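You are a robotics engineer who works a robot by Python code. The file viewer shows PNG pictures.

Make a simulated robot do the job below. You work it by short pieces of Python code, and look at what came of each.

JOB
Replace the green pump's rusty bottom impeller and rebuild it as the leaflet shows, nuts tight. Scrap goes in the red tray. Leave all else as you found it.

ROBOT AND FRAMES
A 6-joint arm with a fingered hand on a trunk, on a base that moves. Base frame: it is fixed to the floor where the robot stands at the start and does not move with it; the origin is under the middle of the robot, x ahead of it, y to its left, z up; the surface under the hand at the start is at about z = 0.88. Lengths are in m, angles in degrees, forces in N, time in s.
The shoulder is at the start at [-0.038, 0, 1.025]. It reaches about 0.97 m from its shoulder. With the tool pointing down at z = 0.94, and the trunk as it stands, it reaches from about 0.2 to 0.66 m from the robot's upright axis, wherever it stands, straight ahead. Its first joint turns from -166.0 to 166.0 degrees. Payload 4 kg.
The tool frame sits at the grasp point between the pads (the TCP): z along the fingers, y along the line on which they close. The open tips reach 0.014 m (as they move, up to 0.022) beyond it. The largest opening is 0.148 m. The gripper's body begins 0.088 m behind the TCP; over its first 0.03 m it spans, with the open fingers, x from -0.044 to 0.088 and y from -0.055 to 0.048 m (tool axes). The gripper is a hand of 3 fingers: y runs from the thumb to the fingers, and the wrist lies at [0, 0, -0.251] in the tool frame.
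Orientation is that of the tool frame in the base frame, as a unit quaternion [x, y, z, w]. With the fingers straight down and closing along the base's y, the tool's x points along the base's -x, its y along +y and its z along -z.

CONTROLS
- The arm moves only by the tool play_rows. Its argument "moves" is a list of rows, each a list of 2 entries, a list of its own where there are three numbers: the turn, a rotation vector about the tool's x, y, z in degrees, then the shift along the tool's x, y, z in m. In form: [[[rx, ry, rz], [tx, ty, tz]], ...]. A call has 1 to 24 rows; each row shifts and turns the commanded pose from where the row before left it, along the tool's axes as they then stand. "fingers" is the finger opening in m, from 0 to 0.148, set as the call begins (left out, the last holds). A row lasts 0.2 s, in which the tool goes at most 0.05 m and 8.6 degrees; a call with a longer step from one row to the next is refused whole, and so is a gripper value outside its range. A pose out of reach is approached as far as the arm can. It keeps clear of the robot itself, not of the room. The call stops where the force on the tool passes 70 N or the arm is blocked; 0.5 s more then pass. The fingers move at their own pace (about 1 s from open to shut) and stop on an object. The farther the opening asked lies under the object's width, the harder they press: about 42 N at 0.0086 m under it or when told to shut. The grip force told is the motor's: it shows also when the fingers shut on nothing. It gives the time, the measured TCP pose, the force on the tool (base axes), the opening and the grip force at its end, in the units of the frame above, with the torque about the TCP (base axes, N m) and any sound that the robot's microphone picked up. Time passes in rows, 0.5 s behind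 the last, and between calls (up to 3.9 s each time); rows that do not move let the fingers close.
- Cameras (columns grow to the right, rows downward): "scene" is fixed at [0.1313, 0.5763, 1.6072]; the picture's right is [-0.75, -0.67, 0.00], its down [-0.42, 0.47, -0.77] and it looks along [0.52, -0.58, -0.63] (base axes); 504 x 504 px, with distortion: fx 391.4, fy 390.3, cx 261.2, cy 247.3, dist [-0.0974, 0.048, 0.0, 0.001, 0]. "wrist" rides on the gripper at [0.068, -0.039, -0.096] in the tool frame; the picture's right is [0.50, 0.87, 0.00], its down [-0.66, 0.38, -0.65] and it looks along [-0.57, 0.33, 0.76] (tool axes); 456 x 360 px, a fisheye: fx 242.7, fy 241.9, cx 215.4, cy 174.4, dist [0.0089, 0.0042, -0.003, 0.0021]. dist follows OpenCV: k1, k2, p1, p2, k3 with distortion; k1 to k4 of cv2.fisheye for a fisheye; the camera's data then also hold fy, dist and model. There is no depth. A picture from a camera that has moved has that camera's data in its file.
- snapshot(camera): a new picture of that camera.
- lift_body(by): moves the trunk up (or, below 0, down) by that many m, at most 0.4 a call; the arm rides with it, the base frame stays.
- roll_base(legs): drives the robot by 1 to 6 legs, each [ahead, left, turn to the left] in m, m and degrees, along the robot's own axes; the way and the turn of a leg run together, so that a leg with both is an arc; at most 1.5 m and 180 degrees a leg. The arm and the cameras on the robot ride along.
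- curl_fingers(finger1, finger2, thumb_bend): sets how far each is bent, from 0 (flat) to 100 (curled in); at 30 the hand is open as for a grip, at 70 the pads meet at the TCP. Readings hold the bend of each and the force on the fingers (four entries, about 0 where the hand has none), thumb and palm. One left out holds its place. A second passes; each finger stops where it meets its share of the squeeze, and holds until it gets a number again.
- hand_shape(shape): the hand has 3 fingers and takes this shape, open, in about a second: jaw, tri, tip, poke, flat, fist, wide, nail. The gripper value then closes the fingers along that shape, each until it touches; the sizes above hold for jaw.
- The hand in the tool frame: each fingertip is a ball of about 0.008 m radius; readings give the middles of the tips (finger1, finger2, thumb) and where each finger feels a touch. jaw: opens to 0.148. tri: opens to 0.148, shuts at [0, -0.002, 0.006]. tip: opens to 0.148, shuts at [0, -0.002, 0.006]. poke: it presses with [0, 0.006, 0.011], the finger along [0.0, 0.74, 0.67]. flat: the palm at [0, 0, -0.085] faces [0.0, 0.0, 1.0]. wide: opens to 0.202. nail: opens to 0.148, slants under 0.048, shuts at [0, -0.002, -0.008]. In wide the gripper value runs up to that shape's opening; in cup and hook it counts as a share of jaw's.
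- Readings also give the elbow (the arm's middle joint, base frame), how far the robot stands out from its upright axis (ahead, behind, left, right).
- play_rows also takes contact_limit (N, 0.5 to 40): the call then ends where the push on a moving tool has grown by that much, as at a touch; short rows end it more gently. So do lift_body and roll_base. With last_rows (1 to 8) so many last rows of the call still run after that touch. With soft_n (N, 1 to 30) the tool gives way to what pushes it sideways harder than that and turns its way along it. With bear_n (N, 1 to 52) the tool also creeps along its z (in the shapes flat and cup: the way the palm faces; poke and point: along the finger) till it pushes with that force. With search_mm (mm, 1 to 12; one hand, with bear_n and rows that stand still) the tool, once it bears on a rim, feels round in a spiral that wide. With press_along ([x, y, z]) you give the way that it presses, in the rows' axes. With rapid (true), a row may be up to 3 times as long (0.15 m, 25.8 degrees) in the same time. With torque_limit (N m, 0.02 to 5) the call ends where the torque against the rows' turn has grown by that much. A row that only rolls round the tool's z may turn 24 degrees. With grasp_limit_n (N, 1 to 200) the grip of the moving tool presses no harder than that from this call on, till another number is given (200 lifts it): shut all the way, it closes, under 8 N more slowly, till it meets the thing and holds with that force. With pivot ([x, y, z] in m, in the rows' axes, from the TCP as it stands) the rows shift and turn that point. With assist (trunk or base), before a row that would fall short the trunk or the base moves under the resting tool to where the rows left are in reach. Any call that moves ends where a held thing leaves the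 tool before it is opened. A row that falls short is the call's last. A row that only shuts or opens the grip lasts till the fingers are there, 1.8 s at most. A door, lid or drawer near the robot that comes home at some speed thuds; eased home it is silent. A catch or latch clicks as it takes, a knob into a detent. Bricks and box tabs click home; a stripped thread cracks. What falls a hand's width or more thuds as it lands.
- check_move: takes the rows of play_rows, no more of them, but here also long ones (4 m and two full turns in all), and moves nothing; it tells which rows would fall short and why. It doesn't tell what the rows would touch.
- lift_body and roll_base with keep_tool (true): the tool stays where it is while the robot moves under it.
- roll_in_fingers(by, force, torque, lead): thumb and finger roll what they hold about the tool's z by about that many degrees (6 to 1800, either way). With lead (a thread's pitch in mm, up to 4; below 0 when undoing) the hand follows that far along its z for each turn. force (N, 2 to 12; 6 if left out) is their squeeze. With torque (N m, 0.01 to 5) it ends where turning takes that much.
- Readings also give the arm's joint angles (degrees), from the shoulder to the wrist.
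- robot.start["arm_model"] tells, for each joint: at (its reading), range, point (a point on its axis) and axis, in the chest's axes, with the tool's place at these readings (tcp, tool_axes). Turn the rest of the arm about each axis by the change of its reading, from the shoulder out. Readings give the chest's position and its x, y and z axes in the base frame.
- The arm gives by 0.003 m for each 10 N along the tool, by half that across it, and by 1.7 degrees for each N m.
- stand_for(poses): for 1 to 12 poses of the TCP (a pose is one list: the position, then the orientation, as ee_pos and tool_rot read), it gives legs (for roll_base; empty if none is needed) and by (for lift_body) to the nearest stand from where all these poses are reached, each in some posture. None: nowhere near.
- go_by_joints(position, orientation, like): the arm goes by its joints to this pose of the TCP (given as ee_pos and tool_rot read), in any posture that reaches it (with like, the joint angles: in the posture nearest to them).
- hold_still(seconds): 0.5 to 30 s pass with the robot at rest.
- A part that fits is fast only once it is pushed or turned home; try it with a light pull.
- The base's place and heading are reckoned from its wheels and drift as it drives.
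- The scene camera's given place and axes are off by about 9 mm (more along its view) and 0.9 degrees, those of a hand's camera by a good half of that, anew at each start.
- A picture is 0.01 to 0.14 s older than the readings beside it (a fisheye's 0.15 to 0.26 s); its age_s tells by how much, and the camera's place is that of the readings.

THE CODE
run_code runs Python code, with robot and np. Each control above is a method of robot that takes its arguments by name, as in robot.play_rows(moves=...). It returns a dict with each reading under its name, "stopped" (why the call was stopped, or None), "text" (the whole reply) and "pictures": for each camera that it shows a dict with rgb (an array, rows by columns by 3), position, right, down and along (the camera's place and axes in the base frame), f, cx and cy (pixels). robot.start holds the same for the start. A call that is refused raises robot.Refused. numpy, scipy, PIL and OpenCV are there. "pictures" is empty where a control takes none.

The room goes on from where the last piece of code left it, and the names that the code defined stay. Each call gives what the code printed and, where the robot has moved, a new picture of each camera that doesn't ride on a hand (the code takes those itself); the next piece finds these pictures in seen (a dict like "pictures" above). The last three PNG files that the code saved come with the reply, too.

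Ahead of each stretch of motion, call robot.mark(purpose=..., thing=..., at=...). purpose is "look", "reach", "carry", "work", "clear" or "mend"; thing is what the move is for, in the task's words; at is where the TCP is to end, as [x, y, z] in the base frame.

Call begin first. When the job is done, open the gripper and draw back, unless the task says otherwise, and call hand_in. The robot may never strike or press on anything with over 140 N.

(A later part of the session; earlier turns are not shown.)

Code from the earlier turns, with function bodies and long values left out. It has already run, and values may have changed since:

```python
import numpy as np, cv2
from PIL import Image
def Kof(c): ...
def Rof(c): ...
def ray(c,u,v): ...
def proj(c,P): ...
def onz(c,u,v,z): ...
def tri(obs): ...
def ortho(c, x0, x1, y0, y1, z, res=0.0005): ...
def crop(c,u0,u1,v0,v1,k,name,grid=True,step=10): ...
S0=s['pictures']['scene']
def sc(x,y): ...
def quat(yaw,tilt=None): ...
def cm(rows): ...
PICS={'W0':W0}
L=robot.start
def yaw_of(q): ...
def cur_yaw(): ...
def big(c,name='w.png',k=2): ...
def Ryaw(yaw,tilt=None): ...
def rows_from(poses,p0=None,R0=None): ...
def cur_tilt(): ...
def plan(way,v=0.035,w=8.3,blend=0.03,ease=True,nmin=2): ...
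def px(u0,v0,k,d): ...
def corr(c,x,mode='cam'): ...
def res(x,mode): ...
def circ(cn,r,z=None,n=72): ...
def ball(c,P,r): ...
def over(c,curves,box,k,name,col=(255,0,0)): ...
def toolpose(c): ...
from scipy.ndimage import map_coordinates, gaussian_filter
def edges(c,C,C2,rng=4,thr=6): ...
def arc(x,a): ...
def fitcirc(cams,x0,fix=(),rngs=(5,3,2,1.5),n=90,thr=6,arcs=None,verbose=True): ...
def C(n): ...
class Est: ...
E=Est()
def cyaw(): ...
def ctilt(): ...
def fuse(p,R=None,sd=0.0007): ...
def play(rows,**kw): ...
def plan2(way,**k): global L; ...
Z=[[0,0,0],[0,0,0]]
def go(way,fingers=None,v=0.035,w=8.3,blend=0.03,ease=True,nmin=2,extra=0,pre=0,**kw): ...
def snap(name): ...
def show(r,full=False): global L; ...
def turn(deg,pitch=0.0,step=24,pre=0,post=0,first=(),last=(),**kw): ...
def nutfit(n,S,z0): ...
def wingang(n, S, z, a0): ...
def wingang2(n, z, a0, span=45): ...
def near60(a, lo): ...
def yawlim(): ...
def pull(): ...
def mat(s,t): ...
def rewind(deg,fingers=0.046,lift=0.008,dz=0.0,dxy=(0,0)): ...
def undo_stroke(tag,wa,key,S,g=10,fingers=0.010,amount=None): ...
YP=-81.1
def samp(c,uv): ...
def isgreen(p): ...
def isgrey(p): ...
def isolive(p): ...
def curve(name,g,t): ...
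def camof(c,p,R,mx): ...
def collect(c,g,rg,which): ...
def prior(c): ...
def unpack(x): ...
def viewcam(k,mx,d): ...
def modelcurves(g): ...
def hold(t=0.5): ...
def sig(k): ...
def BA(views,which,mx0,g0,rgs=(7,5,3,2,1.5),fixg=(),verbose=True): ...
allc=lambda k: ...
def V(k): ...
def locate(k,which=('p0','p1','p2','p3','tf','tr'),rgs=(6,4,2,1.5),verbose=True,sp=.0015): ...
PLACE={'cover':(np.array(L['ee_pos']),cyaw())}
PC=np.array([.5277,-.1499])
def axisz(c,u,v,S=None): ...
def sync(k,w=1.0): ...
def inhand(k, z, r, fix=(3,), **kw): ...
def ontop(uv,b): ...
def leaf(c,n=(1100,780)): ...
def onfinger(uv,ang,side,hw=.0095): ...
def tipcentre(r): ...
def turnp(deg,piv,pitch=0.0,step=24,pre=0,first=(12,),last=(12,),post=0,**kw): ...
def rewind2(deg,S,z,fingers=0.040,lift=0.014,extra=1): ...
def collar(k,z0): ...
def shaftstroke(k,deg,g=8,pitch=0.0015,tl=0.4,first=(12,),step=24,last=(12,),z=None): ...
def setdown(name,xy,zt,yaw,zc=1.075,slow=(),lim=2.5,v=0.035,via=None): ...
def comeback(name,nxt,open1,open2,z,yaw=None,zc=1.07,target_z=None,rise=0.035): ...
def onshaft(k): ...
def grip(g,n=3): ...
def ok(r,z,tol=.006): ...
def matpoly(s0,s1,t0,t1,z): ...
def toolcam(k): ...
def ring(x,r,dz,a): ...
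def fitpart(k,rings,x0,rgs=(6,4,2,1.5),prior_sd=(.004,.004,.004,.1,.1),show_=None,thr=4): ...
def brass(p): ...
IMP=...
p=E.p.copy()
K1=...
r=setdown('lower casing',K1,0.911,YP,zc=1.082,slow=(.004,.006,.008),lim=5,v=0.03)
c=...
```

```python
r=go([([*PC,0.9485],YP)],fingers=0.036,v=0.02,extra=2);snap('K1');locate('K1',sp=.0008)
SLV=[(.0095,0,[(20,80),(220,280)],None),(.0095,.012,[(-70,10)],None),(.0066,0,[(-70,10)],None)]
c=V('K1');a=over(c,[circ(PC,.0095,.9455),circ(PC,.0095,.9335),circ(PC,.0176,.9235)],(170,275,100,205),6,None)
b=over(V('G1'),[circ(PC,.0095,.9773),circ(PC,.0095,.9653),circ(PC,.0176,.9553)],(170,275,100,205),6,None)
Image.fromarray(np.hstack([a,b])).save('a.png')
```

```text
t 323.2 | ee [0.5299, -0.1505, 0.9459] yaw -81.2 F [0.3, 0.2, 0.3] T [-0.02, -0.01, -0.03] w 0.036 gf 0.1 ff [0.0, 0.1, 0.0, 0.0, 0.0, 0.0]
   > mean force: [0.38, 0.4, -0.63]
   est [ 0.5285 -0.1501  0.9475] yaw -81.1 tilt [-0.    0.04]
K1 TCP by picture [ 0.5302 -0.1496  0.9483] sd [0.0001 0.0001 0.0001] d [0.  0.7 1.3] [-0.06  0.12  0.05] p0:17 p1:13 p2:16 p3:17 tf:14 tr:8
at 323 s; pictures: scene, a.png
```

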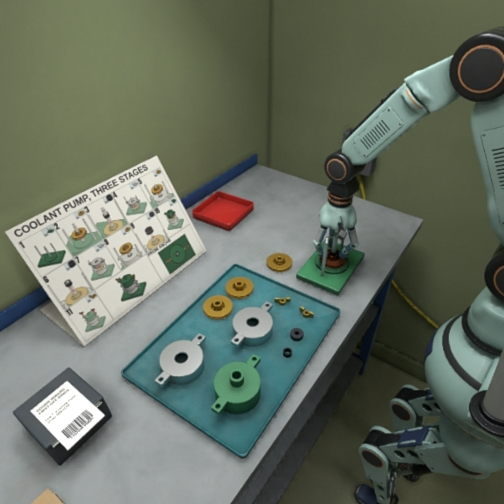

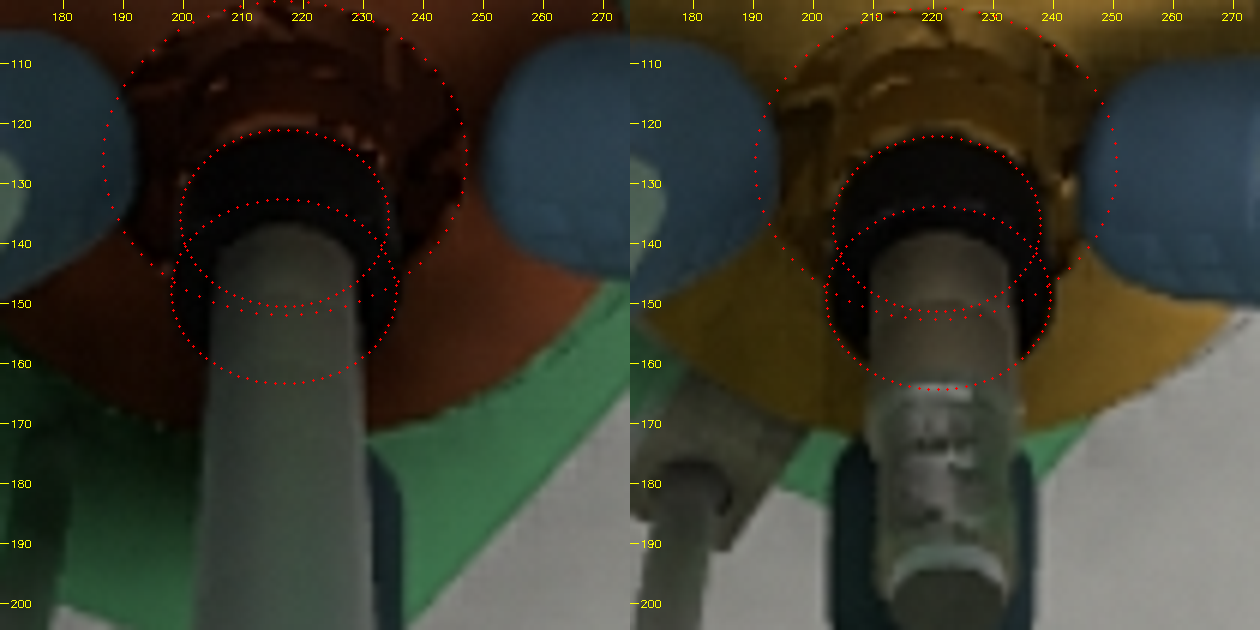

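```python
sync('K1')
r=play([[[0,0,0],E.R.inv().apply([*(PC-E.p[:2]),-0.0008]).tolist()]]+[Z]*5,fingers=0.0,grasp_limit_n=8)
if min(np.array(r['finger forces'])[[0,1,4]])<3: r=play([Z]*4)
print(r['fingertips'],tipcentre(r));snap('K2')
V1=mat(0.235,0.268)
robot.mark(purpose='carry',thing='lower sleeve',at=[*V1,0.899])
r=go([([*PC,1.028],None)],v=0.005,ease=False,contact_limit=6,extra=1);snap('K3')
Image.fromarray(np.hstack([crop(PICS[n],170,275,100,205,6,None) for n in('K2','K3')])).save('a.png')
if not r['stopped'] and r['grip_width']>0.011:
    r=setdown('lower sleeve',V1,0.899,YP,zc=1.062,slow=(.005,),lim=2.5)
    big(PICS['lower sleeve_down'],'b.png',2)
    if ok(r,.899):
        comeback('lower sleeve','rusty impeller',0.034,0.088,1.01,target_z=0.927)
        c=snap('R0');locate('R0',sp=.0008);onshaft('R0');big(c,'c.png',2)
```

```text
t 324.9 | ee [0.5277, -0.1525, 0.9456] yaw -81.2 F [-1.1, -1.6, 0.5] T [-0.03, 0.01, -0.02] w 0.0162 gf 6.2 ff [4.7, 4.8, 0.0, 0.0, 5.8, 0.1]
   > mean force: [-0.58, -0.21, -0.04]
   > touch: [[0.0087, 0.0061, 0.0047], [-0.0068, 0.005, 0.0059], [0.0025, -0.0094, 0.0057]]
   est [ 0.5277 -0.1505  0.9469] yaw -81.2 tilt [-0.01  0.13]
[[0.0144, 0.0079, 0.0049], [-0.0123, 0.0069, 0.0049], [0.0001, -0.0155, 0.0052]] (array([ 0.0013, -0.0002]), np.float64(0.01536492851833323))
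t 328.7 | ee [0.5262, -0.15, 1.028] yaw -81.2 F [0.6, 0.1, -0.6] T [0.01, 0.01, -0.02] w 0.0157 gf 5.9 ff [5.8, 4.5, 0.0, 0.1, 5.1, 0.1]
   > touch: [[0.0098, 0.0059, 0.0044], [-0.0061, 0.0047, 0.0061], [0.0025, -0.0088, 0.0066]]
   est [ 0.5271 -0.1499  1.028 ] yaw -81.2 tilt [-0.    0.04]
t 332.5 | ee [0.6468, 0.2455, 0.9152] yaw -80.9 F [-1.0, 0.0, 0.7] T [0.01, -0.01, 0.0] w 0.0155 gf 5.7 ff [6.0, 4.7, 0.1, 0.0, 4.5, 0.0]
   > touch: [[0.0099, 0.006, 0.0054], [-0.0056, 0.0052, 0.0059], [0.0019, -0.0087, 0.0062]]
   est [0.6472 0.2449 0.914 ] yaw -81.1 tilt [-0. -0.]
t 334.2 | ee [0.6468, 0.2441, 0.8994] yaw -80.9 F [0.4, -0.7, -0.4] T [-0.01, -0.04, 0.0] w 0.0157 gf 6.9 ff [7.2, 5.6, 0.0, 0.0, 5.8, 0.1]
   > touch: [[0.0088, 0.006, 0.0047], [-0.0068, 0.0052, 0.0057], [0.0014, -0.0087, 0.0057]]
   > stopped in row 6: the force on the tool changed by as much as was asked; the commanded pose now lies on the row's line, as far along as the tool got
   est [0.6473 0.2444 0.8994] yaw -81.0 tilt [ 0.02 -0.03]
t 336.2 | ee [0.6455, 0.2446, 0.9346] yaw -80.9 F [-0.2, -0.7, -0.6] T [-0.02, -0.03, 0.01] w 0.0352 gf 0.1 ff [0.0, 0.1, 0.0, 0.1, 0.0, 0.1]
   est [0.6467 0.2445 0.9345] yaw -81.0 tilt [ 0.04 -0.03]
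t 339.9 | ee [0.5267, -0.1503, 1.0086] yaw -80.9 F [-0.2, -0.8, 0.4] T [-0.01, 0.01, 0.02] w 0.0881 gf 0.1 ff [0.1, 0.0, 0.1, 0.0, 0.0, 0.0]
   > mean force: [1.03, -0.21, -0.51]
   est [ 0.5273 -0.1501  1.0094] yaw -81.1 tilt [0.04 0.  ]
R0 TCP by picture [ 0.5269 -0.1492  1.0099] sd [0.0002 0.0002 0.0002] d [-0.6  0.7  0.8] [-0.02  0.06  0.05] p0:27 p1:13 p2:11 p3:27 tf:6 tr:19
   shaft seen off by [ 0.2 -0.2]
at 340 s; pictures: scene, a.png, b.png, c.png
```

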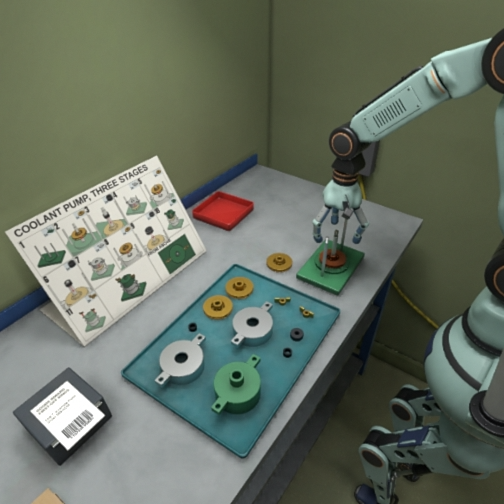

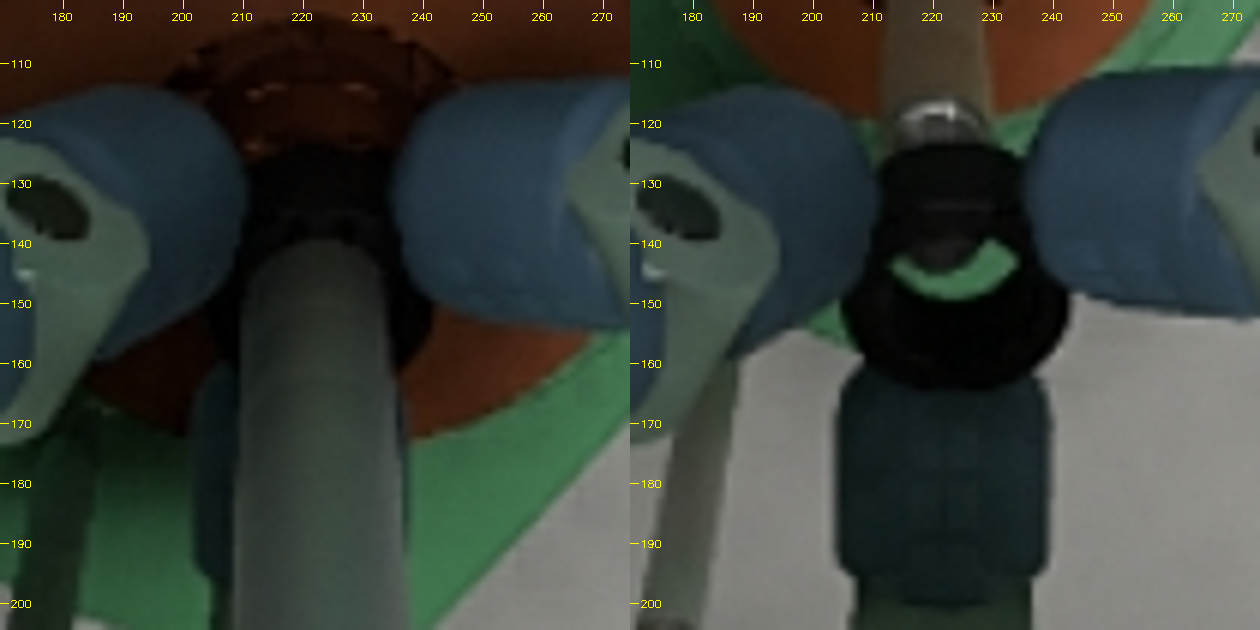

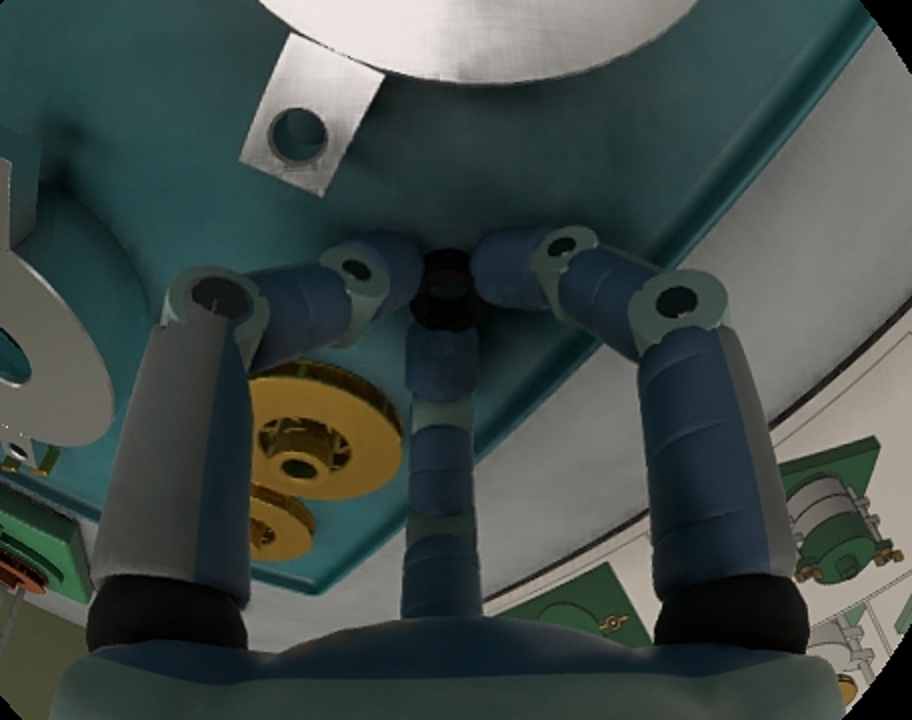

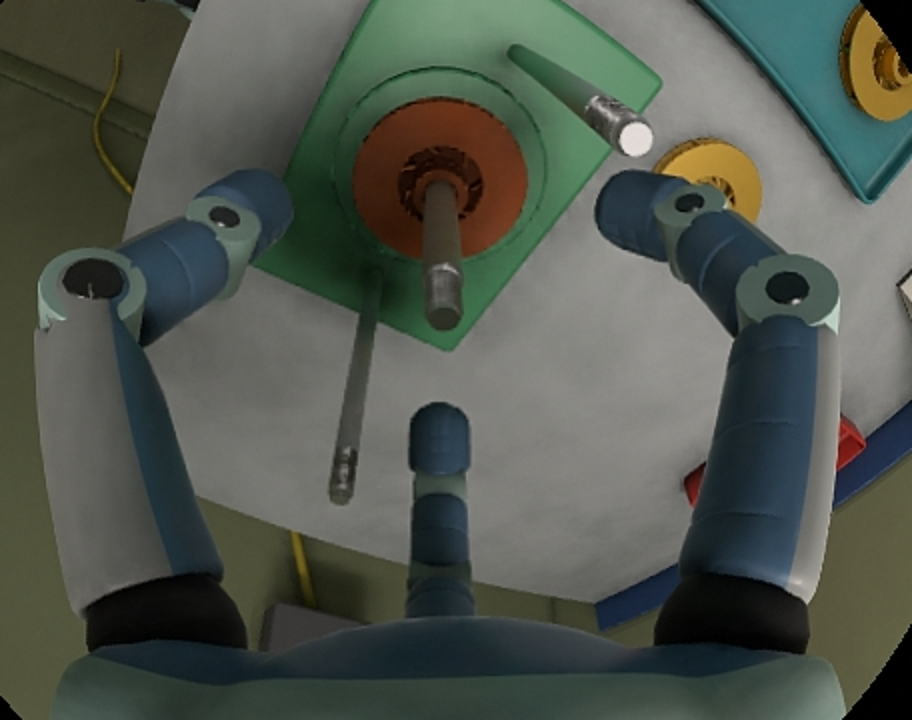

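```python
go([([*PC,0.942],YP)],v=0.02,extra=1);snap('R1');locate('R1',sp=.0008);sync('R1')
r=go([([*PC,0.921],YP)],v=0.003,ease=False,contact_limit=2);print(r['fingertips'])
snap('R2');locate('R2',sp=.0008)
def rust(p): return (p[:,0]>1.35*p[:,1])
RUST=[(.035,.010,[(-75,15)],None),(.035,.010,[(50,130),(170,250)],lambda i,o:rust(i)&~rust(o)),(.035,.020,[(-70,10)],lambda i,o:~rust(o)),(.0176,.010,[(-100,40)],None),(.0107,0,[(-60,0)],None)]
x,im=fitpart('R2',RUST,[0,0,L['ee_pos'][2]-.9325,0,0],show_=(120,325,50,230));Image.fromarray(im).save('a.png')
```

```text
t 341.4 | ee [0.5273, -0.1503, 0.9415] yaw -80.9 F [0.6, 0.3, 0.1] T [-0.01, -0.03, 0.05] w 0.0881 gf 0.1 ff [0.0, 0.0, 0.0, 0.0, 0.1, 0.1]
   est [ 0.5275 -0.1501  0.9418] yaw -81.1 tilt [0. 0.]
R1 TCP by picture [ 0.5267 -0.1503  0.9426] sd [0.0001 0.0001 0.0001] d [-0.3  0.4  1.6] [-0.06  0.01  0.04] p0:19 p1:14 p2:13 p3:22 tr:8
t 343.6 | ee [0.5295, -0.1522, 0.9231] yaw -80.9 F [0.3, 0.3, 2.2] T [0.01, 0.02, 0.0] w 0.0882 gf 0.1 ff [0.0, 0.0, 0.0, 0.0, 0.1, 1.6]
   > stopped in row 8: the force on the tool changed by as much as was asked; the commanded pose now lies on the row's line, as far along as the tool got
   est [ 0.5282 -0.1506  0.9225] yaw -81.1 tilt [0.04 0.  ]
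[[0.0449, 0.0256, 0.0067], [-0.0439, 0.0258, 0.0055], [-0.0002, -0.0521, 0.0056]]
R2 TCP by picture [ 0.5292 -0.1512  0.9242] sd [0.0001 0.0001 0.0001] d [0.2 0.2 1. ] [-0.09 -0.05  0.  ] p0:20 p1:13 p2:13 p3:22
R2 pos [  2.2  -1.4 -10.3] tilt [0.5 0.6] sd [0.1 0.1 0.2] [0.2 0.2] [20, 38, 19, 32, 8]
at 344 s; pictures: scene, a.png
```

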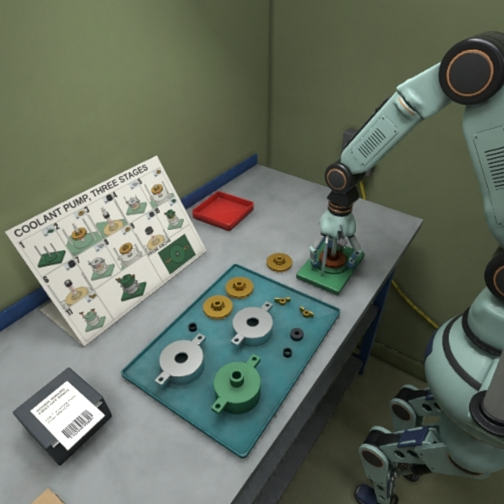

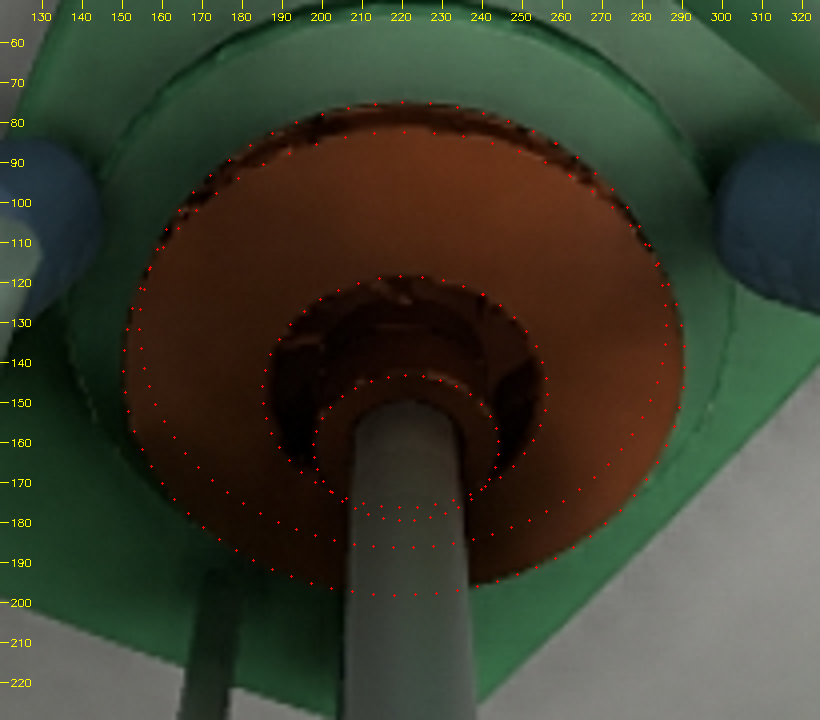

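```python
sync('R2')
r=play([[[0,0,0],[0.002,-0.0012,-0.0018]]]+[Z]*6,fingers=0.0,grasp_limit_n=14)
if min(np.array(r['finger forces'])[[0,1,4]])<6: r=play([Z]*4)
print(r['fingertips'],tipcentre(r));snap('R3');x,im1=fitpart('R3',RUST,[0,0,-.0085,0,0],show_=(120,325,50,230))
robot.mark(purpose='carry',thing='rusty impeller',at=[0.905,-0.15,0.91])
r=go([([*PC,1.022],None)],v=0.005,ease=False,contact_limit=9,extra=1);snap('R4');x,im2=fitpart('R4',RUST,x,show_=(120,325,50,230))
Image.fromarray(np.hstack([im1,im2])).save('a.png')
for z in(.90,.905,.91):
    print(z,'scene',[onz(S0,u,v,z)[:2] for u,v in((228.3,223.5),(192.3,210.5),(217.5,190.8),(253,202))])
    print(z,'wrist',[onz(V('W2'),u,v,z)[:2] for u,v in((164.3,228),(157.5,261),(104.5,245),(105,217))])
crop(PICS['W2'],90,180,200,275,10,'b.png');
```

```text
t 345.5 | ee [0.5288, -0.1491, 0.9243] yaw -80.9 F [-1.0, -0.5, -0.7] T [-0.01, -0.01, 0.0] w 0.0662 gf 10.6 ff [7.3, 7.8, 0.1, 0.0, 9.1, 0.2]
   > mean force: [-0.46, 0.32, 1.04]
   > touch: [[0.0311, 0.0166, 0.0067], [-0.0317, 0.0168, 0.0065], [0.0004, -0.036, 0.0067]]
   est [ 0.528  -0.1494  0.925 ] yaw -81.0 tilt [ 0.05 -0.04]
[[0.0349, 0.0202, 0.0049], [-0.0348, 0.0211, 0.0057], [0.0002, -0.0414, 0.0066]] (array([-0.0002, -0.0006]), np.float64(0.04081463614829447))
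R3 pos [-0.3 -0.6 -8.6] tilt [0.8 0.9] sd [0.1 0.1 0.2] [0.2 0.2] [22, 34, 16, 32, 6]
t 350.0 | ee [0.5284, -0.1499, 1.0196] yaw -80.9 F [-0.2, 0.3, -1.8] T [0.02, -0.01, 0.0] w 0.0654 gf 13.7 ff [10.4, 13.3, 0.1, 0.0, 15.9, 0.1]
   > touch: [[0.0305, 0.016, 0.0062], [-0.0306, 0.0159, 0.0064], [-0.0002, -0.0374, 0.0052]]
   est [ 0.528  -0.1499  1.0213] yaw -81.0 tilt [ 0.04 -0.03]
R4 pos [-0.  -1.4 -7.9] tilt [0.1 0.3] sd [0.1 0.1 0.2] [0.2 0.2] [22, 40, 18, 31, 15]
0.9 scene [array([ 0.8608, -0.0895]), array([ 1.0001, -0.0626]), array([ 1.0288, -0.2018]), array([ 0.887 , -0.2307])]
0.9 wrist [array([ 0.8403, -0.0888]), array([ 1.01  , -0.0483]), array([ 1.0205, -0.2085]), array([ 0.8827, -0.2291])]
0.905 scene [array([ 0.8556, -0.0848]), array([ 0.994 , -0.0581]), array([ 1.0224, -0.1963]), array([ 0.8817, -0.225 ])]
0.905 wrist [array([ 0.8334, -0.0906]), array([ 1.0006, -0.0507]), array([ 1.0109, -0.2085]), array([ 0.8752, -0.2288])]
0.91 scene [array([ 0.8504, -0.0801]), array([ 0.9878, -0.0536]), array([ 1.0161, -0.1908]), array([ 0.8763, -0.2193])]
0.91 wrist [array([ 0.8266, -0.0924]), array([ 0.9912, -0.0531]), array([ 1.0014, -0.2085]), array([ 0.8677, -0.2285])]
at 350 s; pictures: scene, a.png, b.png
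```

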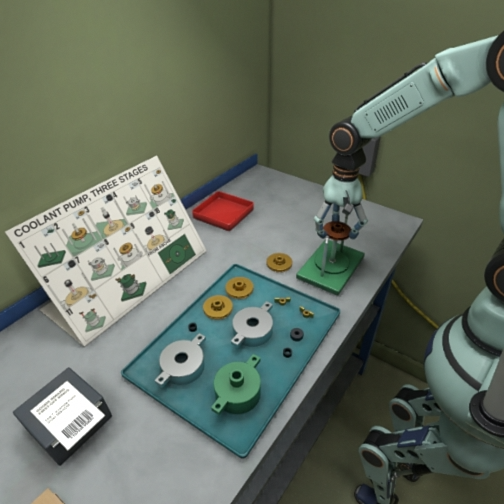

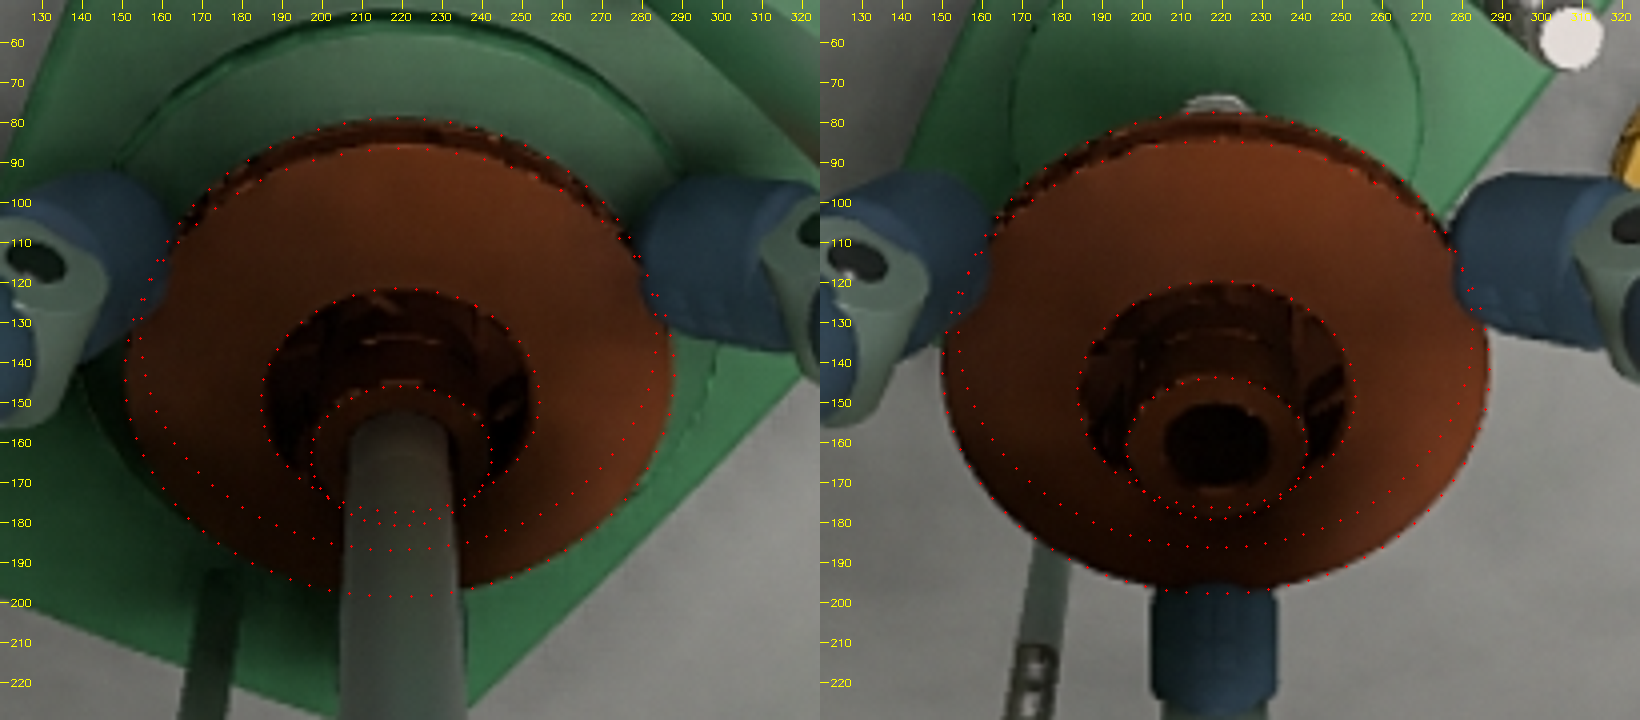

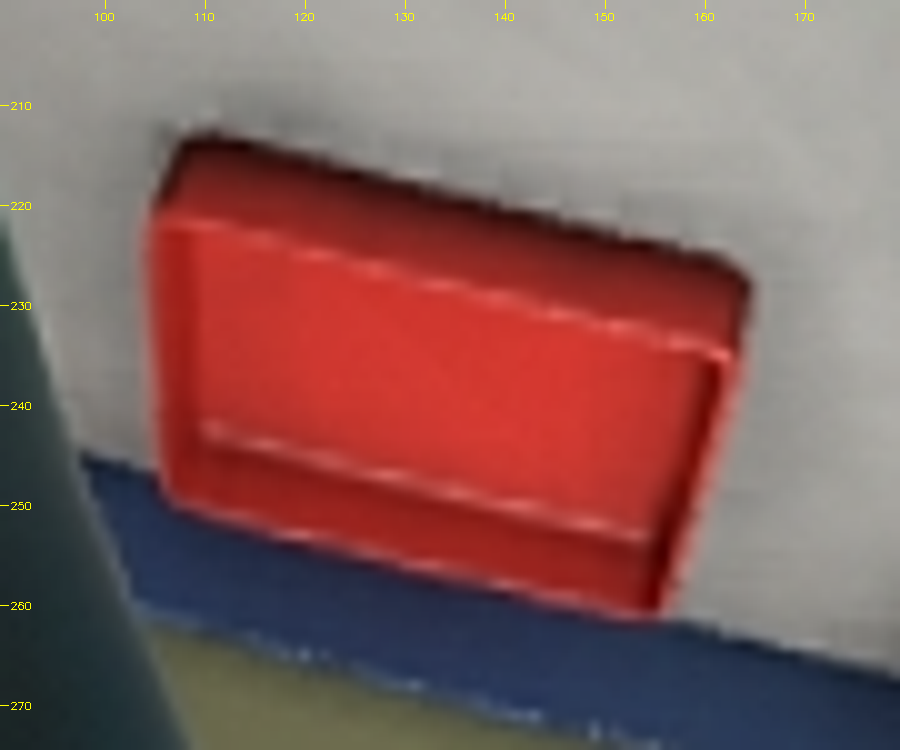

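```python
c=V('W2')
for z in(.90,.905,.91): print(z,[onz(c,u,v,z)[:2] for u,v in((163.5,235),(104.5,221),(106,250),(156,261.5))])
print('bottom',[onz(c,u,v,.881)[:2] for u,v in((164,226.5),(107.5,213))])
print(tri([(c,163.5,235),(V('X1'),441,192)]),tri([(c,163.5,235),(S0,228.3,223.5)]),tri([(c,104.5,221),(S0,253,202)]))
for th in(18,22,26,30):
    for xx in(.915,.925):
        way=[([*E.p[:2],1.075],YP),([.75,-.14,1.06],-50,[0,-th*.7,0]),([xx-.005,-.14,.96],-21,[0,-th,0]),([xx,-.14,.905],-21,[0,-th,0])]
        rows=plan2(way,v=.04);print(th,xx,len(rows),robot.check_move(moves=rows)['text'].split('\n')[0][:170])
```

```text
0.9 [array([ 0.8694, -0.0802]), array([ 0.9002, -0.2275]), array([ 1.0476, -0.1997]), array([ 1.0159, -0.0511])]
0.905 [array([ 0.8621, -0.0821]), array([ 0.8924, -0.2272]), array([ 1.0377, -0.1998]), array([ 1.0064, -0.0535])]
0.91 [array([ 0.8548, -0.084 ]), array([ 0.8847, -0.2269]), array([ 1.0277, -0.2   ]), array([ 0.9969, -0.0558])]
bottom [array([ 0.8607, -0.0849]), array([ 0.8903, -0.2271])]
(array([ 0.8661, -0.0808,  0.8944]), [np.float64(0.006501446637469299), np.float64(0.006501446637469407)]) (array([ 0.8548, -0.0834,  0.9081]), [np.float64(0.0016493063789217634), np.float64(0.0016493063789218372)]) (array([ 0.8838, -0.2262,  0.9071]), [np.float64(0.003069599172555623), np.float64(0.003069599172555576)])
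18 0.915 14 every row is in reach
18 0.925 14 would fall short: row 13 (row 13: the arm is stretched; short by 0.01 m and 0.0 degrees; no clear posture reaches the last pose from here; it does with the base 0.1 m ahe
22 0.915 14 every row is in reach
22 0.925 14 every row is in reach
26 0.915 14 every row is in reach
26 0.925 14 every row is in reach
30 0.915 14 every row is in reach
30 0.925 14 every row is in reach
at 350 s; pictures: scene
```

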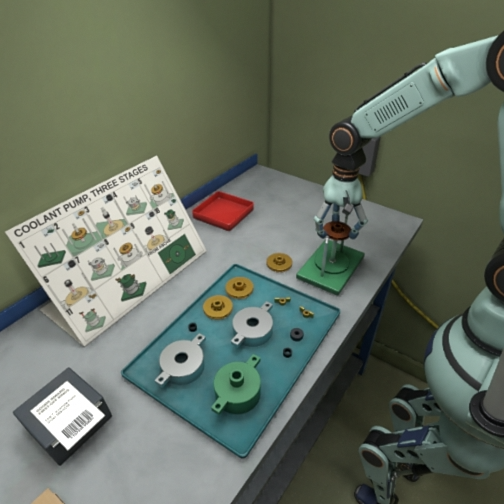

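```python
TT=[0,-22,0];TR=np.array([0.925,-0.145])
robot.mark(purpose='carry',thing='rusty impeller',at=[*TR,0.908])
E0=E.p.copy();rows=[[[0,0,0],[0,0,-d]] for d in(.004,.007)];E.p=E.p+[0,0,.011]
rows+=plan2([([*E0[:2],1.072],YP),([.63,-.148,1.072],-65,[0,-6,0]),([.83,-.146,1.03],-30,[0,-19,0]),([TR[0]-.004,TR[1],.985],-21,TT),([*TR,.93],-21,TT)],v=.03,blend=[.02,.04,.05,.03]);E.p=E0
print(len(rows),robot.check_move(moves=rows)['text'].split('\n')[0])
r=play(rows+[Z]);c=snap('T0');big(c,'a.png',2)
if not r['stopped']:
    r=go([([*TR,.898],-21,TT)],v=0.004,ease=False,contact_limit=2.5);c=snap('T1');big(c,'b.png',2)
```

```text
20 every row is in reach
t 354.5 | ee [0.9264, -0.1452, 0.9279] yaw -22.6 F [-0.3, -0.6, -1.5] T [0.0, -0.01, 0.01] w 0.0657 gf 13.3 ff [9.7, 12.2, 0.0, 0.1, 15.9, 0.1]
   > touch: [[0.0316, 0.0157, 0.0063], [-0.0312, 0.0144, 0.0067], [0.0008, -0.0367, 0.0054]]
   est [ 0.9257 -0.1451  0.9293] yaw -22.5 tilt [ -0.28 -21.98]
t 356.5 | ee [0.9263, -0.1437, 0.9091] yaw -22.6 F [-0.8, 0.3, 0.1] T [0.02, 0.0, 0.02] w 0.0658 gf 13.9 ff [9.0, 13.2, 0.0, 0.0, 16.1, 0.0]
   > touch: [[0.0316, 0.0157, 0.0062], [-0.031, 0.0145, 0.0054], [0.0004, -0.037, 0.006]]
   > stopped in row 7: the force on the tool changed by as much as was asked; the commanded pose now lies on the row's line, as far along as the tool got
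   est [ 0.9257 -0.1446  0.9091] yaw -22.5 tilt [ -0.32 -22.  ]
at 356 s; pictures: scene, a.png, b.png
```

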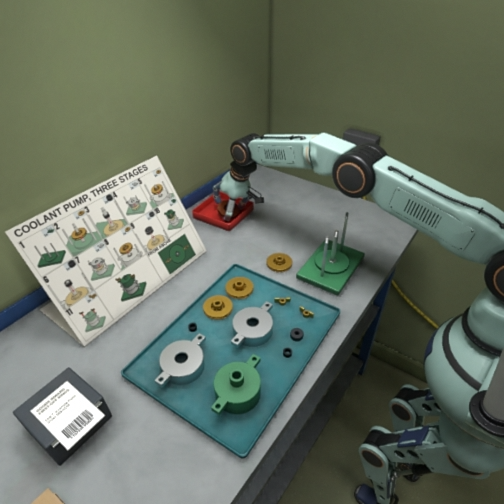

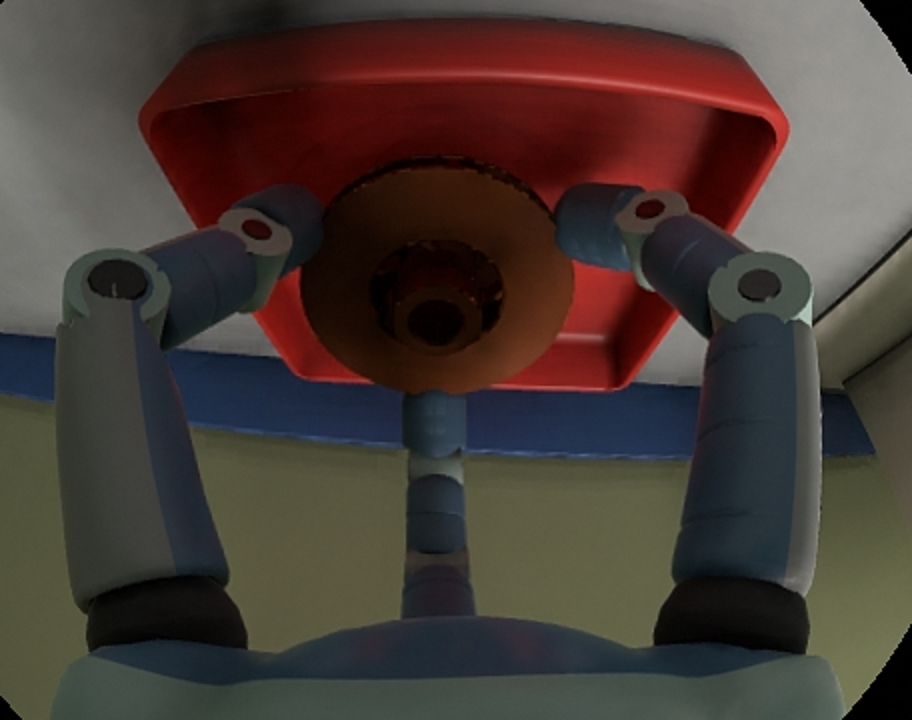

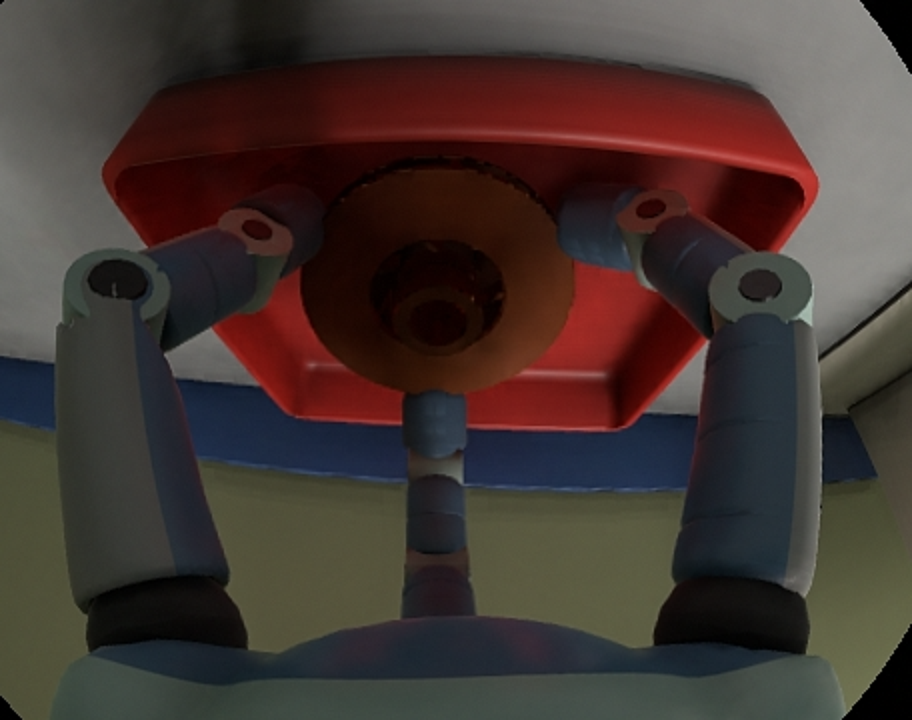

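```python
robot.mark(purpose='clear',thing='rusty impeller',at=[0.80,-0.08,1.0])
go([([TR[0]-.008,TR[1],.975],-21,TT),([.80,-.085,1.0],-45,[0,-12,0])],fingers=0.088,pre=3,v=0.03,blend=.03);c=snap('T2');big(c,'b.png',2)
NI=np.array([0.6573,0.075])
robot.mark(purpose='reach',thing='new impeller',at=[*NI,0.894])
show(robot.hand_shape(shape='nail'))
go([([*(NI+[.015,-.015]),.985],-75),([*NI,.925],YP)],fingers=0.034,v=0.03,blend=.04,extra=2)
print(L['fingertips'])
snap('N0');x,im=fitpart('N0',IMP,[0,0,L['ee_pos'][2]-.9035,0,0],rgs=(8,6,4,2,1.5),prior_sd=(.004,.004,.002,.004,.004),show_=(140,305,30,185));Image.fromarray(im).save('a.png')
```

```text
t 360.0 | ee [0.7988, -0.0848, 0.9998] yaw -45.9 F [-1.0, -0.4, 1.1] T [0.0, 0.0, 0.01] w 0.0888 gf 0.0 ff [0.0, 0.0, 0.0, 0.1, 0.1, 0.1]
   est [ 0.7995 -0.0849  0.9997] yaw -45.7 tilt [ -0.09 -12.03]
t 360.9 | ee [0.7988, -0.0848, 0.9998] yaw -45.8 F [-0.4, 0.6, 0.2] T [0.0, -0.01, 0.01] w 0.1431 gf 0.0 ff [0.0, 0.1, 0.1, 0.0, 0.1, 0.0]
t 363.6 | ee [0.656, 0.0753, 0.9242] yaw -80.9 F [-0.2, 0.0, 0.3] T [0.02, 0.0, 0.03] w 0.0344 gf 0.0 ff [0.0, 0.0, 0.0, 0.0, 0.1, 0.1]
   > mean force: [0.24, -0.17, 0.18]
   est [0.6567 0.0751 0.9246] yaw -81.1 tilt [-0.02  0.05]
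[[0.0208, 0.0121, -0.0088], [-0.0221, 0.0125, -0.0072], [0.0005, -0.0254, -0.0076]]
N0 pos [ 1.4 -0.5 15.8] tilt [0.  0.1] sd [0.2 0.1 0.4] [0.2 0.2] [9, 6, 9, 52, 5, 5]
at 364 s; pictures: scene, b.png, a.png
```

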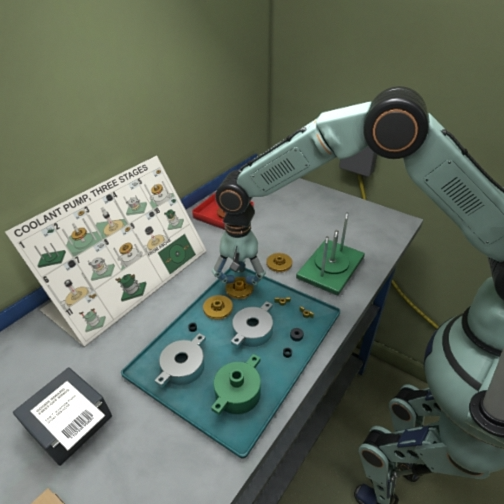

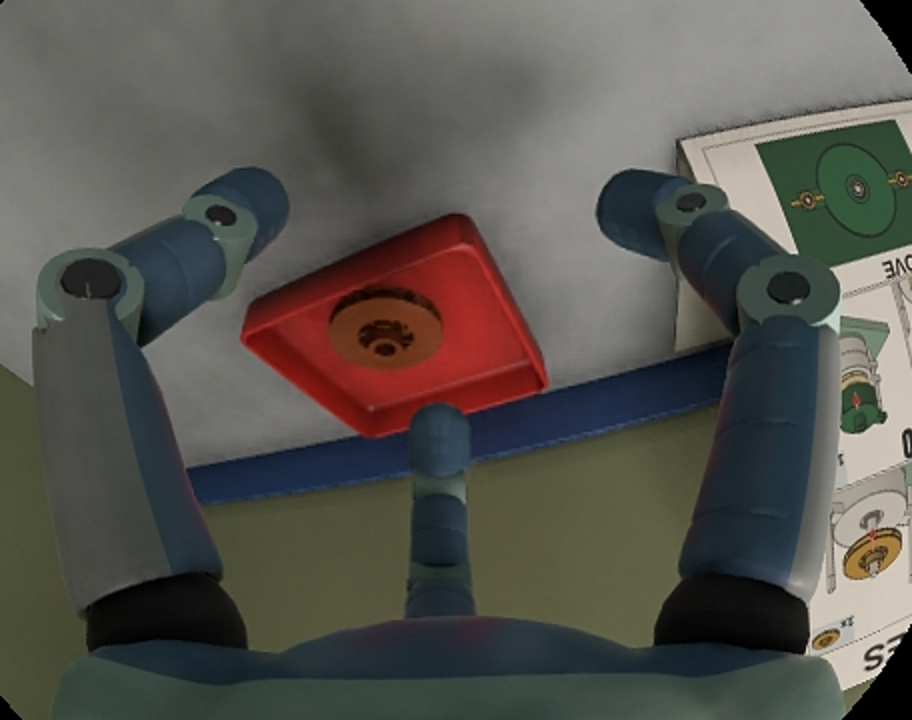

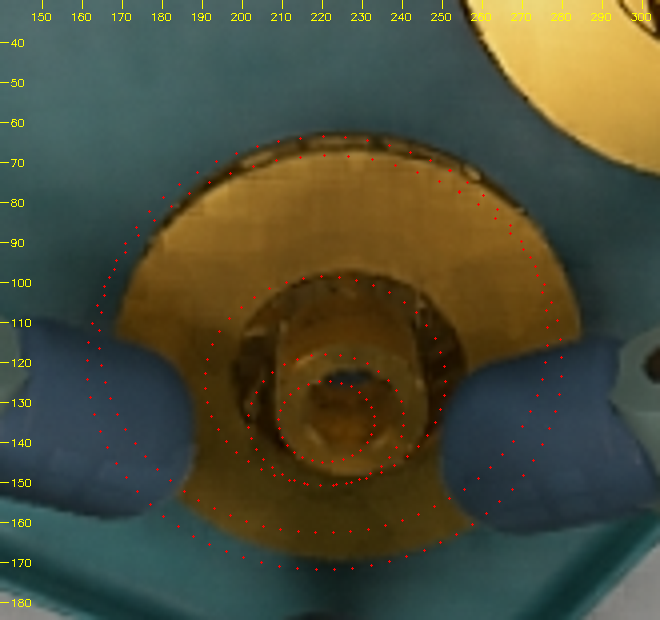

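```python
def guess(k,u,v,z):
    c=toolcam(k);d=ray(c,u,v);return c['position']+d*(z-c['position'][2])/d[2]
def multifit(k,rings,z,tilt=(0,0),span=.004,step=.002,prior_sd=(.004,.004,.002,.004,.004),show_=None,c0=(0,0)):
    # coarse search on edge strength, then the fine fit
    c=toolcam(k);gm=np.sqrt(sum(gaussian_filter(c['rgb'][...,i].astype(float),1.0,order=o)**2 for i in range(3) for o in((1,0),(0,1))));gm=np.minimum(gm,12);best=(-1,None)
    A=[np.concatenate([np.radians(np.linspace(a0,a1,max(4,int((a1-a0)/6)))) for a0,a1 in arcs]) for r,dz,arcs,t in rings]
    for dx in np.arange(-span,span+1e-6,.0005):
        for dy in np.arange(-span,span+1e-6,.0005):
            for dz_ in(-.002,-.001,0,.001,.002):
                x=np.array([c0[0]+dx,c0[1]+dy,z+dz_,*tilt]);uv=proj(c,np.concatenate([ring(x,r,dz,a) for (r,dz,_,_),a in zip(rings,A)]))
                s=map_coordinates(gm,[uv[:,1],uv[:,0]],order=1).mean()
                if s>best[0]: best=(s,x)
    return fitpart(k,rings,best[1],rgs=(2,1.5,1.5),prior_sd=prior_sd,show_=show_)
print(guess('N0',227.5,131.5,.0207))
x,im=multifit('N0',IMP,L['ee_pos'][2]-.9035,show_=(140,305,30,185))
Image.fromarray(im).resize((990,930),Image.BICUBIC).save('a.png');crop(PICS['N0'],190,265,90,160,12,'b.png');
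```

```text
[0.0028 0.0031 0.0207]
N0 pos [ 2.9  2.8 19.7] tilt [-0.1 -0.3] sd [0.1 0.1 0.3] [0.2 0.2] [21, 12, 19, 77, 10, 12]
at 364 s; pictures: a.png, b.png
```

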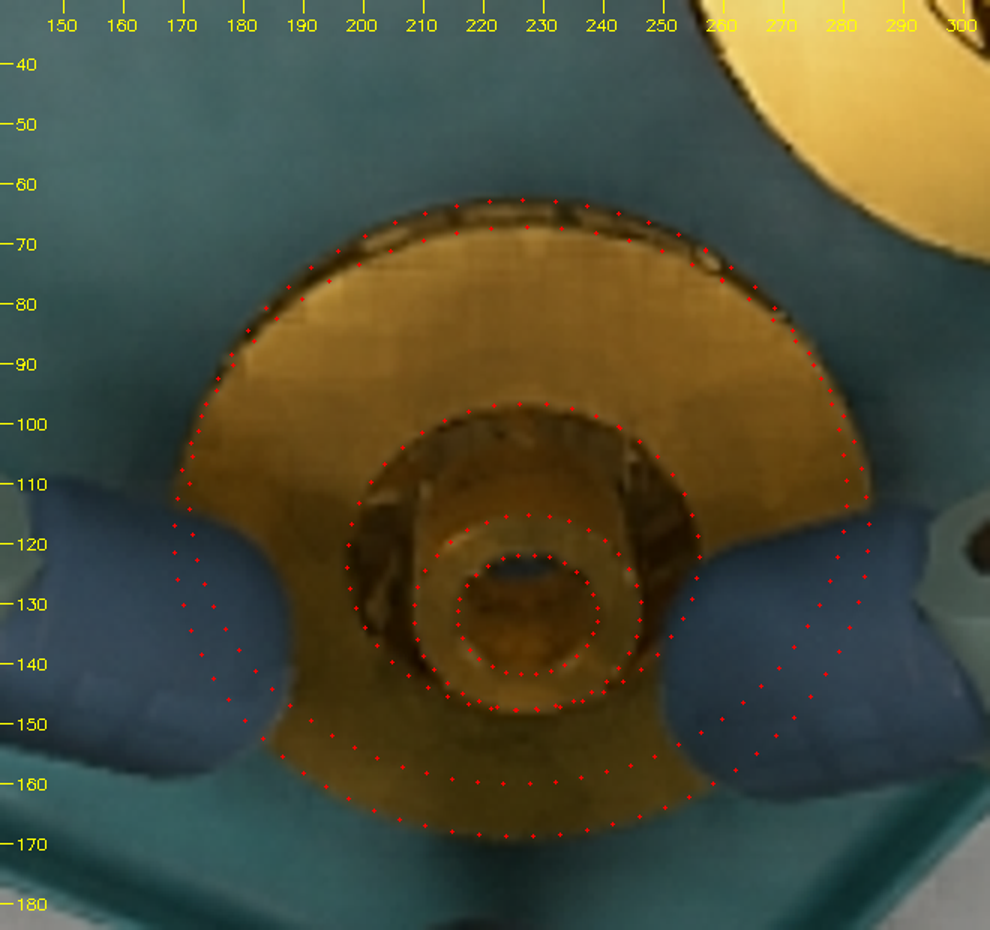

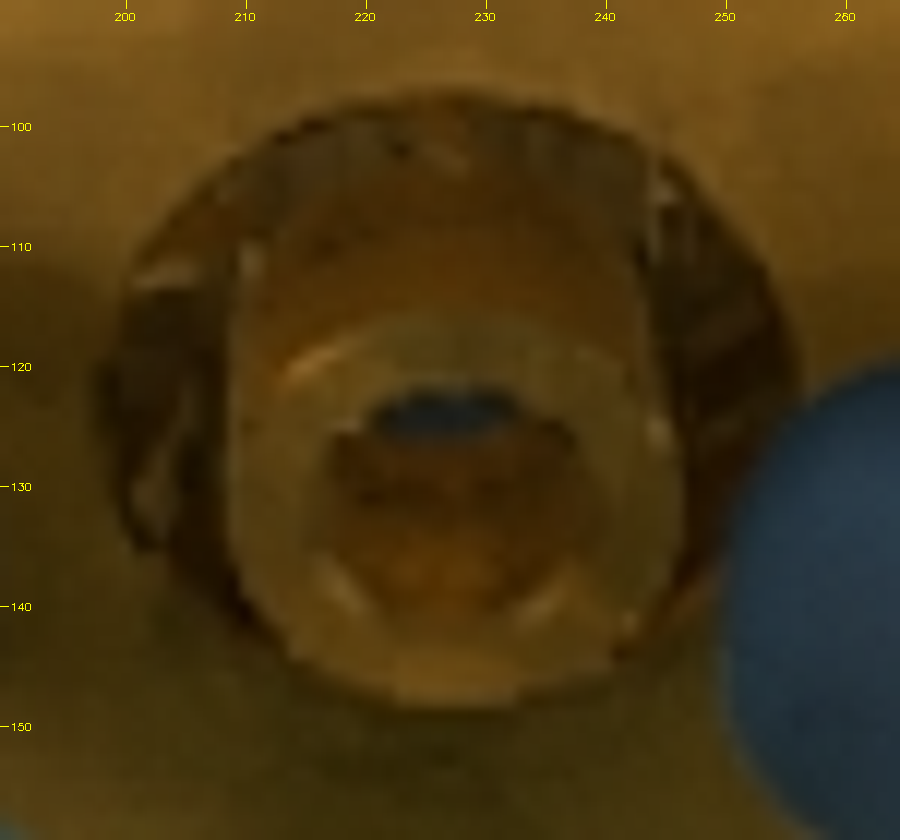

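```python
def rel(d): return E.p+E.R.apply(d)
def nailpick(tag,x,bear=6,gl=10):
    p=rel([x[0],x[1],x[2]+.010-.010]);q=rel([x[0],x[1],x[2]+.010+.004])
    go([(p,None)],v=0.012)
    r=go([(q,None)],v=0.003,ease=False,contact_limit=2)
    snap(tag+'a');x,im0=multifit(tag+'a',IMP,-.009,span=.003)
    rows=[[[0,0,0],[float(x[0]),float(x[1]),0]]]+[Z]*8 if np.hypot(x[0],x[1])>.0008 else [Z]*8
    r=play(rows,fingers=0.0,grasp_limit_n=gl,bear_n=bear);print(r['fingertips'])
    r=play([[[0,0,0],[0,0,-0.003]]]*2+[Z]*2)
    snap(tag+'b');x,im1=multifit(tag+'b',IMP,-.0097,span=.002,prior_sd=(.004,.004,.003,.05,.05))
    Image.fromarray(np.hstack([im0,im1])).save('a.png');return x
xn=nailpick('N1',x)
```

```text
t 364.5 | ee [0.6593, 0.079, 0.904] yaw -80.9 F [-0.4, 0.4, 0.4] T [0.0, 0.02, 0.0] w 0.0344 gf 0.0 ff [0.0, 0.0, 0.0, 0.1, 0.1, 0.1]
   est [0.6586 0.0787 0.9046] yaw -81.0 tilt [-0.02  0.05]
t 366.1 | ee [0.6597, 0.0781, 0.8939] yaw -80.9 F [0.2, -0.3, 0.2] T [0.03, 0.01, -0.02] w 0.0344 gf 0.1 ff [0.7, 0.1, 0.0, 0.0, 0.1, 0.0]
   > touch: [[0.0168, 0.0102, -0.0001], -, -]
   > stopped in row 5: the force on the tool changed by as much as was asked; the commanded pose now lies on the row's line, as far along as the tool got
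   est [0.6587 0.0785 0.8939] yaw -81.0 tilt [-0.03  0.03]
N1a pos [  1.4  -2.  -10.4] tilt [-0.5 -0. ] sd [0.1 0.1 0.2] [0.2 0.1] [20, 28, 16, 76, 10, 6]
t 368.1 | ee [0.6586, 0.0794, 0.8916] yaw -80.9 F [0.5, 0.4, 6.8] T [0.02, 0.02, 0.01] w 0.0207 gf 10.2 ff [9.8, 9.6, 0.0, 0.0, 8.9, 0.0]
   > mean force: [0.22, -0.14, 4.78]
   > touch: [[0.0097, 0.0066, -0.0063], [-0.0106, 0.0068, -0.0073], [0.0, -0.0133, -0.0083]]
   est [0.6585 0.0792 0.8896] yaw -80.9 tilt [-0.06  0.05]
[[0.0142, 0.0073, -0.0105], [-0.0146, 0.0076, -0.0099], [-0.0005, -0.0168, -0.0104]]
t 369.0 | ee [0.6576, 0.0802, 0.8944] yaw -80.9 F [-0.3, 0.0, -2.0] T [0.01, 0.02, 0.0] w 0.0197 gf 9.6 ff [7.0, 6.5, 0.1, 0.1, 6.2, 0.0]
   > mean force: [0.01, 0.27, -1.22]
   > touch: [[0.0091, 0.0063, -0.0079], [-0.0086, 0.0057, -0.008], [0.0003, -0.0118, -0.0096]]
   est [0.6581 0.0797 0.8952] yaw -80.9 tilt [-0.07  0.1 ]
N1b pos [  0.1   0.3 -12.1] tilt [ 1.1 -1. ] sd [0.1 0.1 0.2] [0.2 0.2] [19, 29, 16, 64, 9, 10]
at 369 s; pictures: scene, a.png
```

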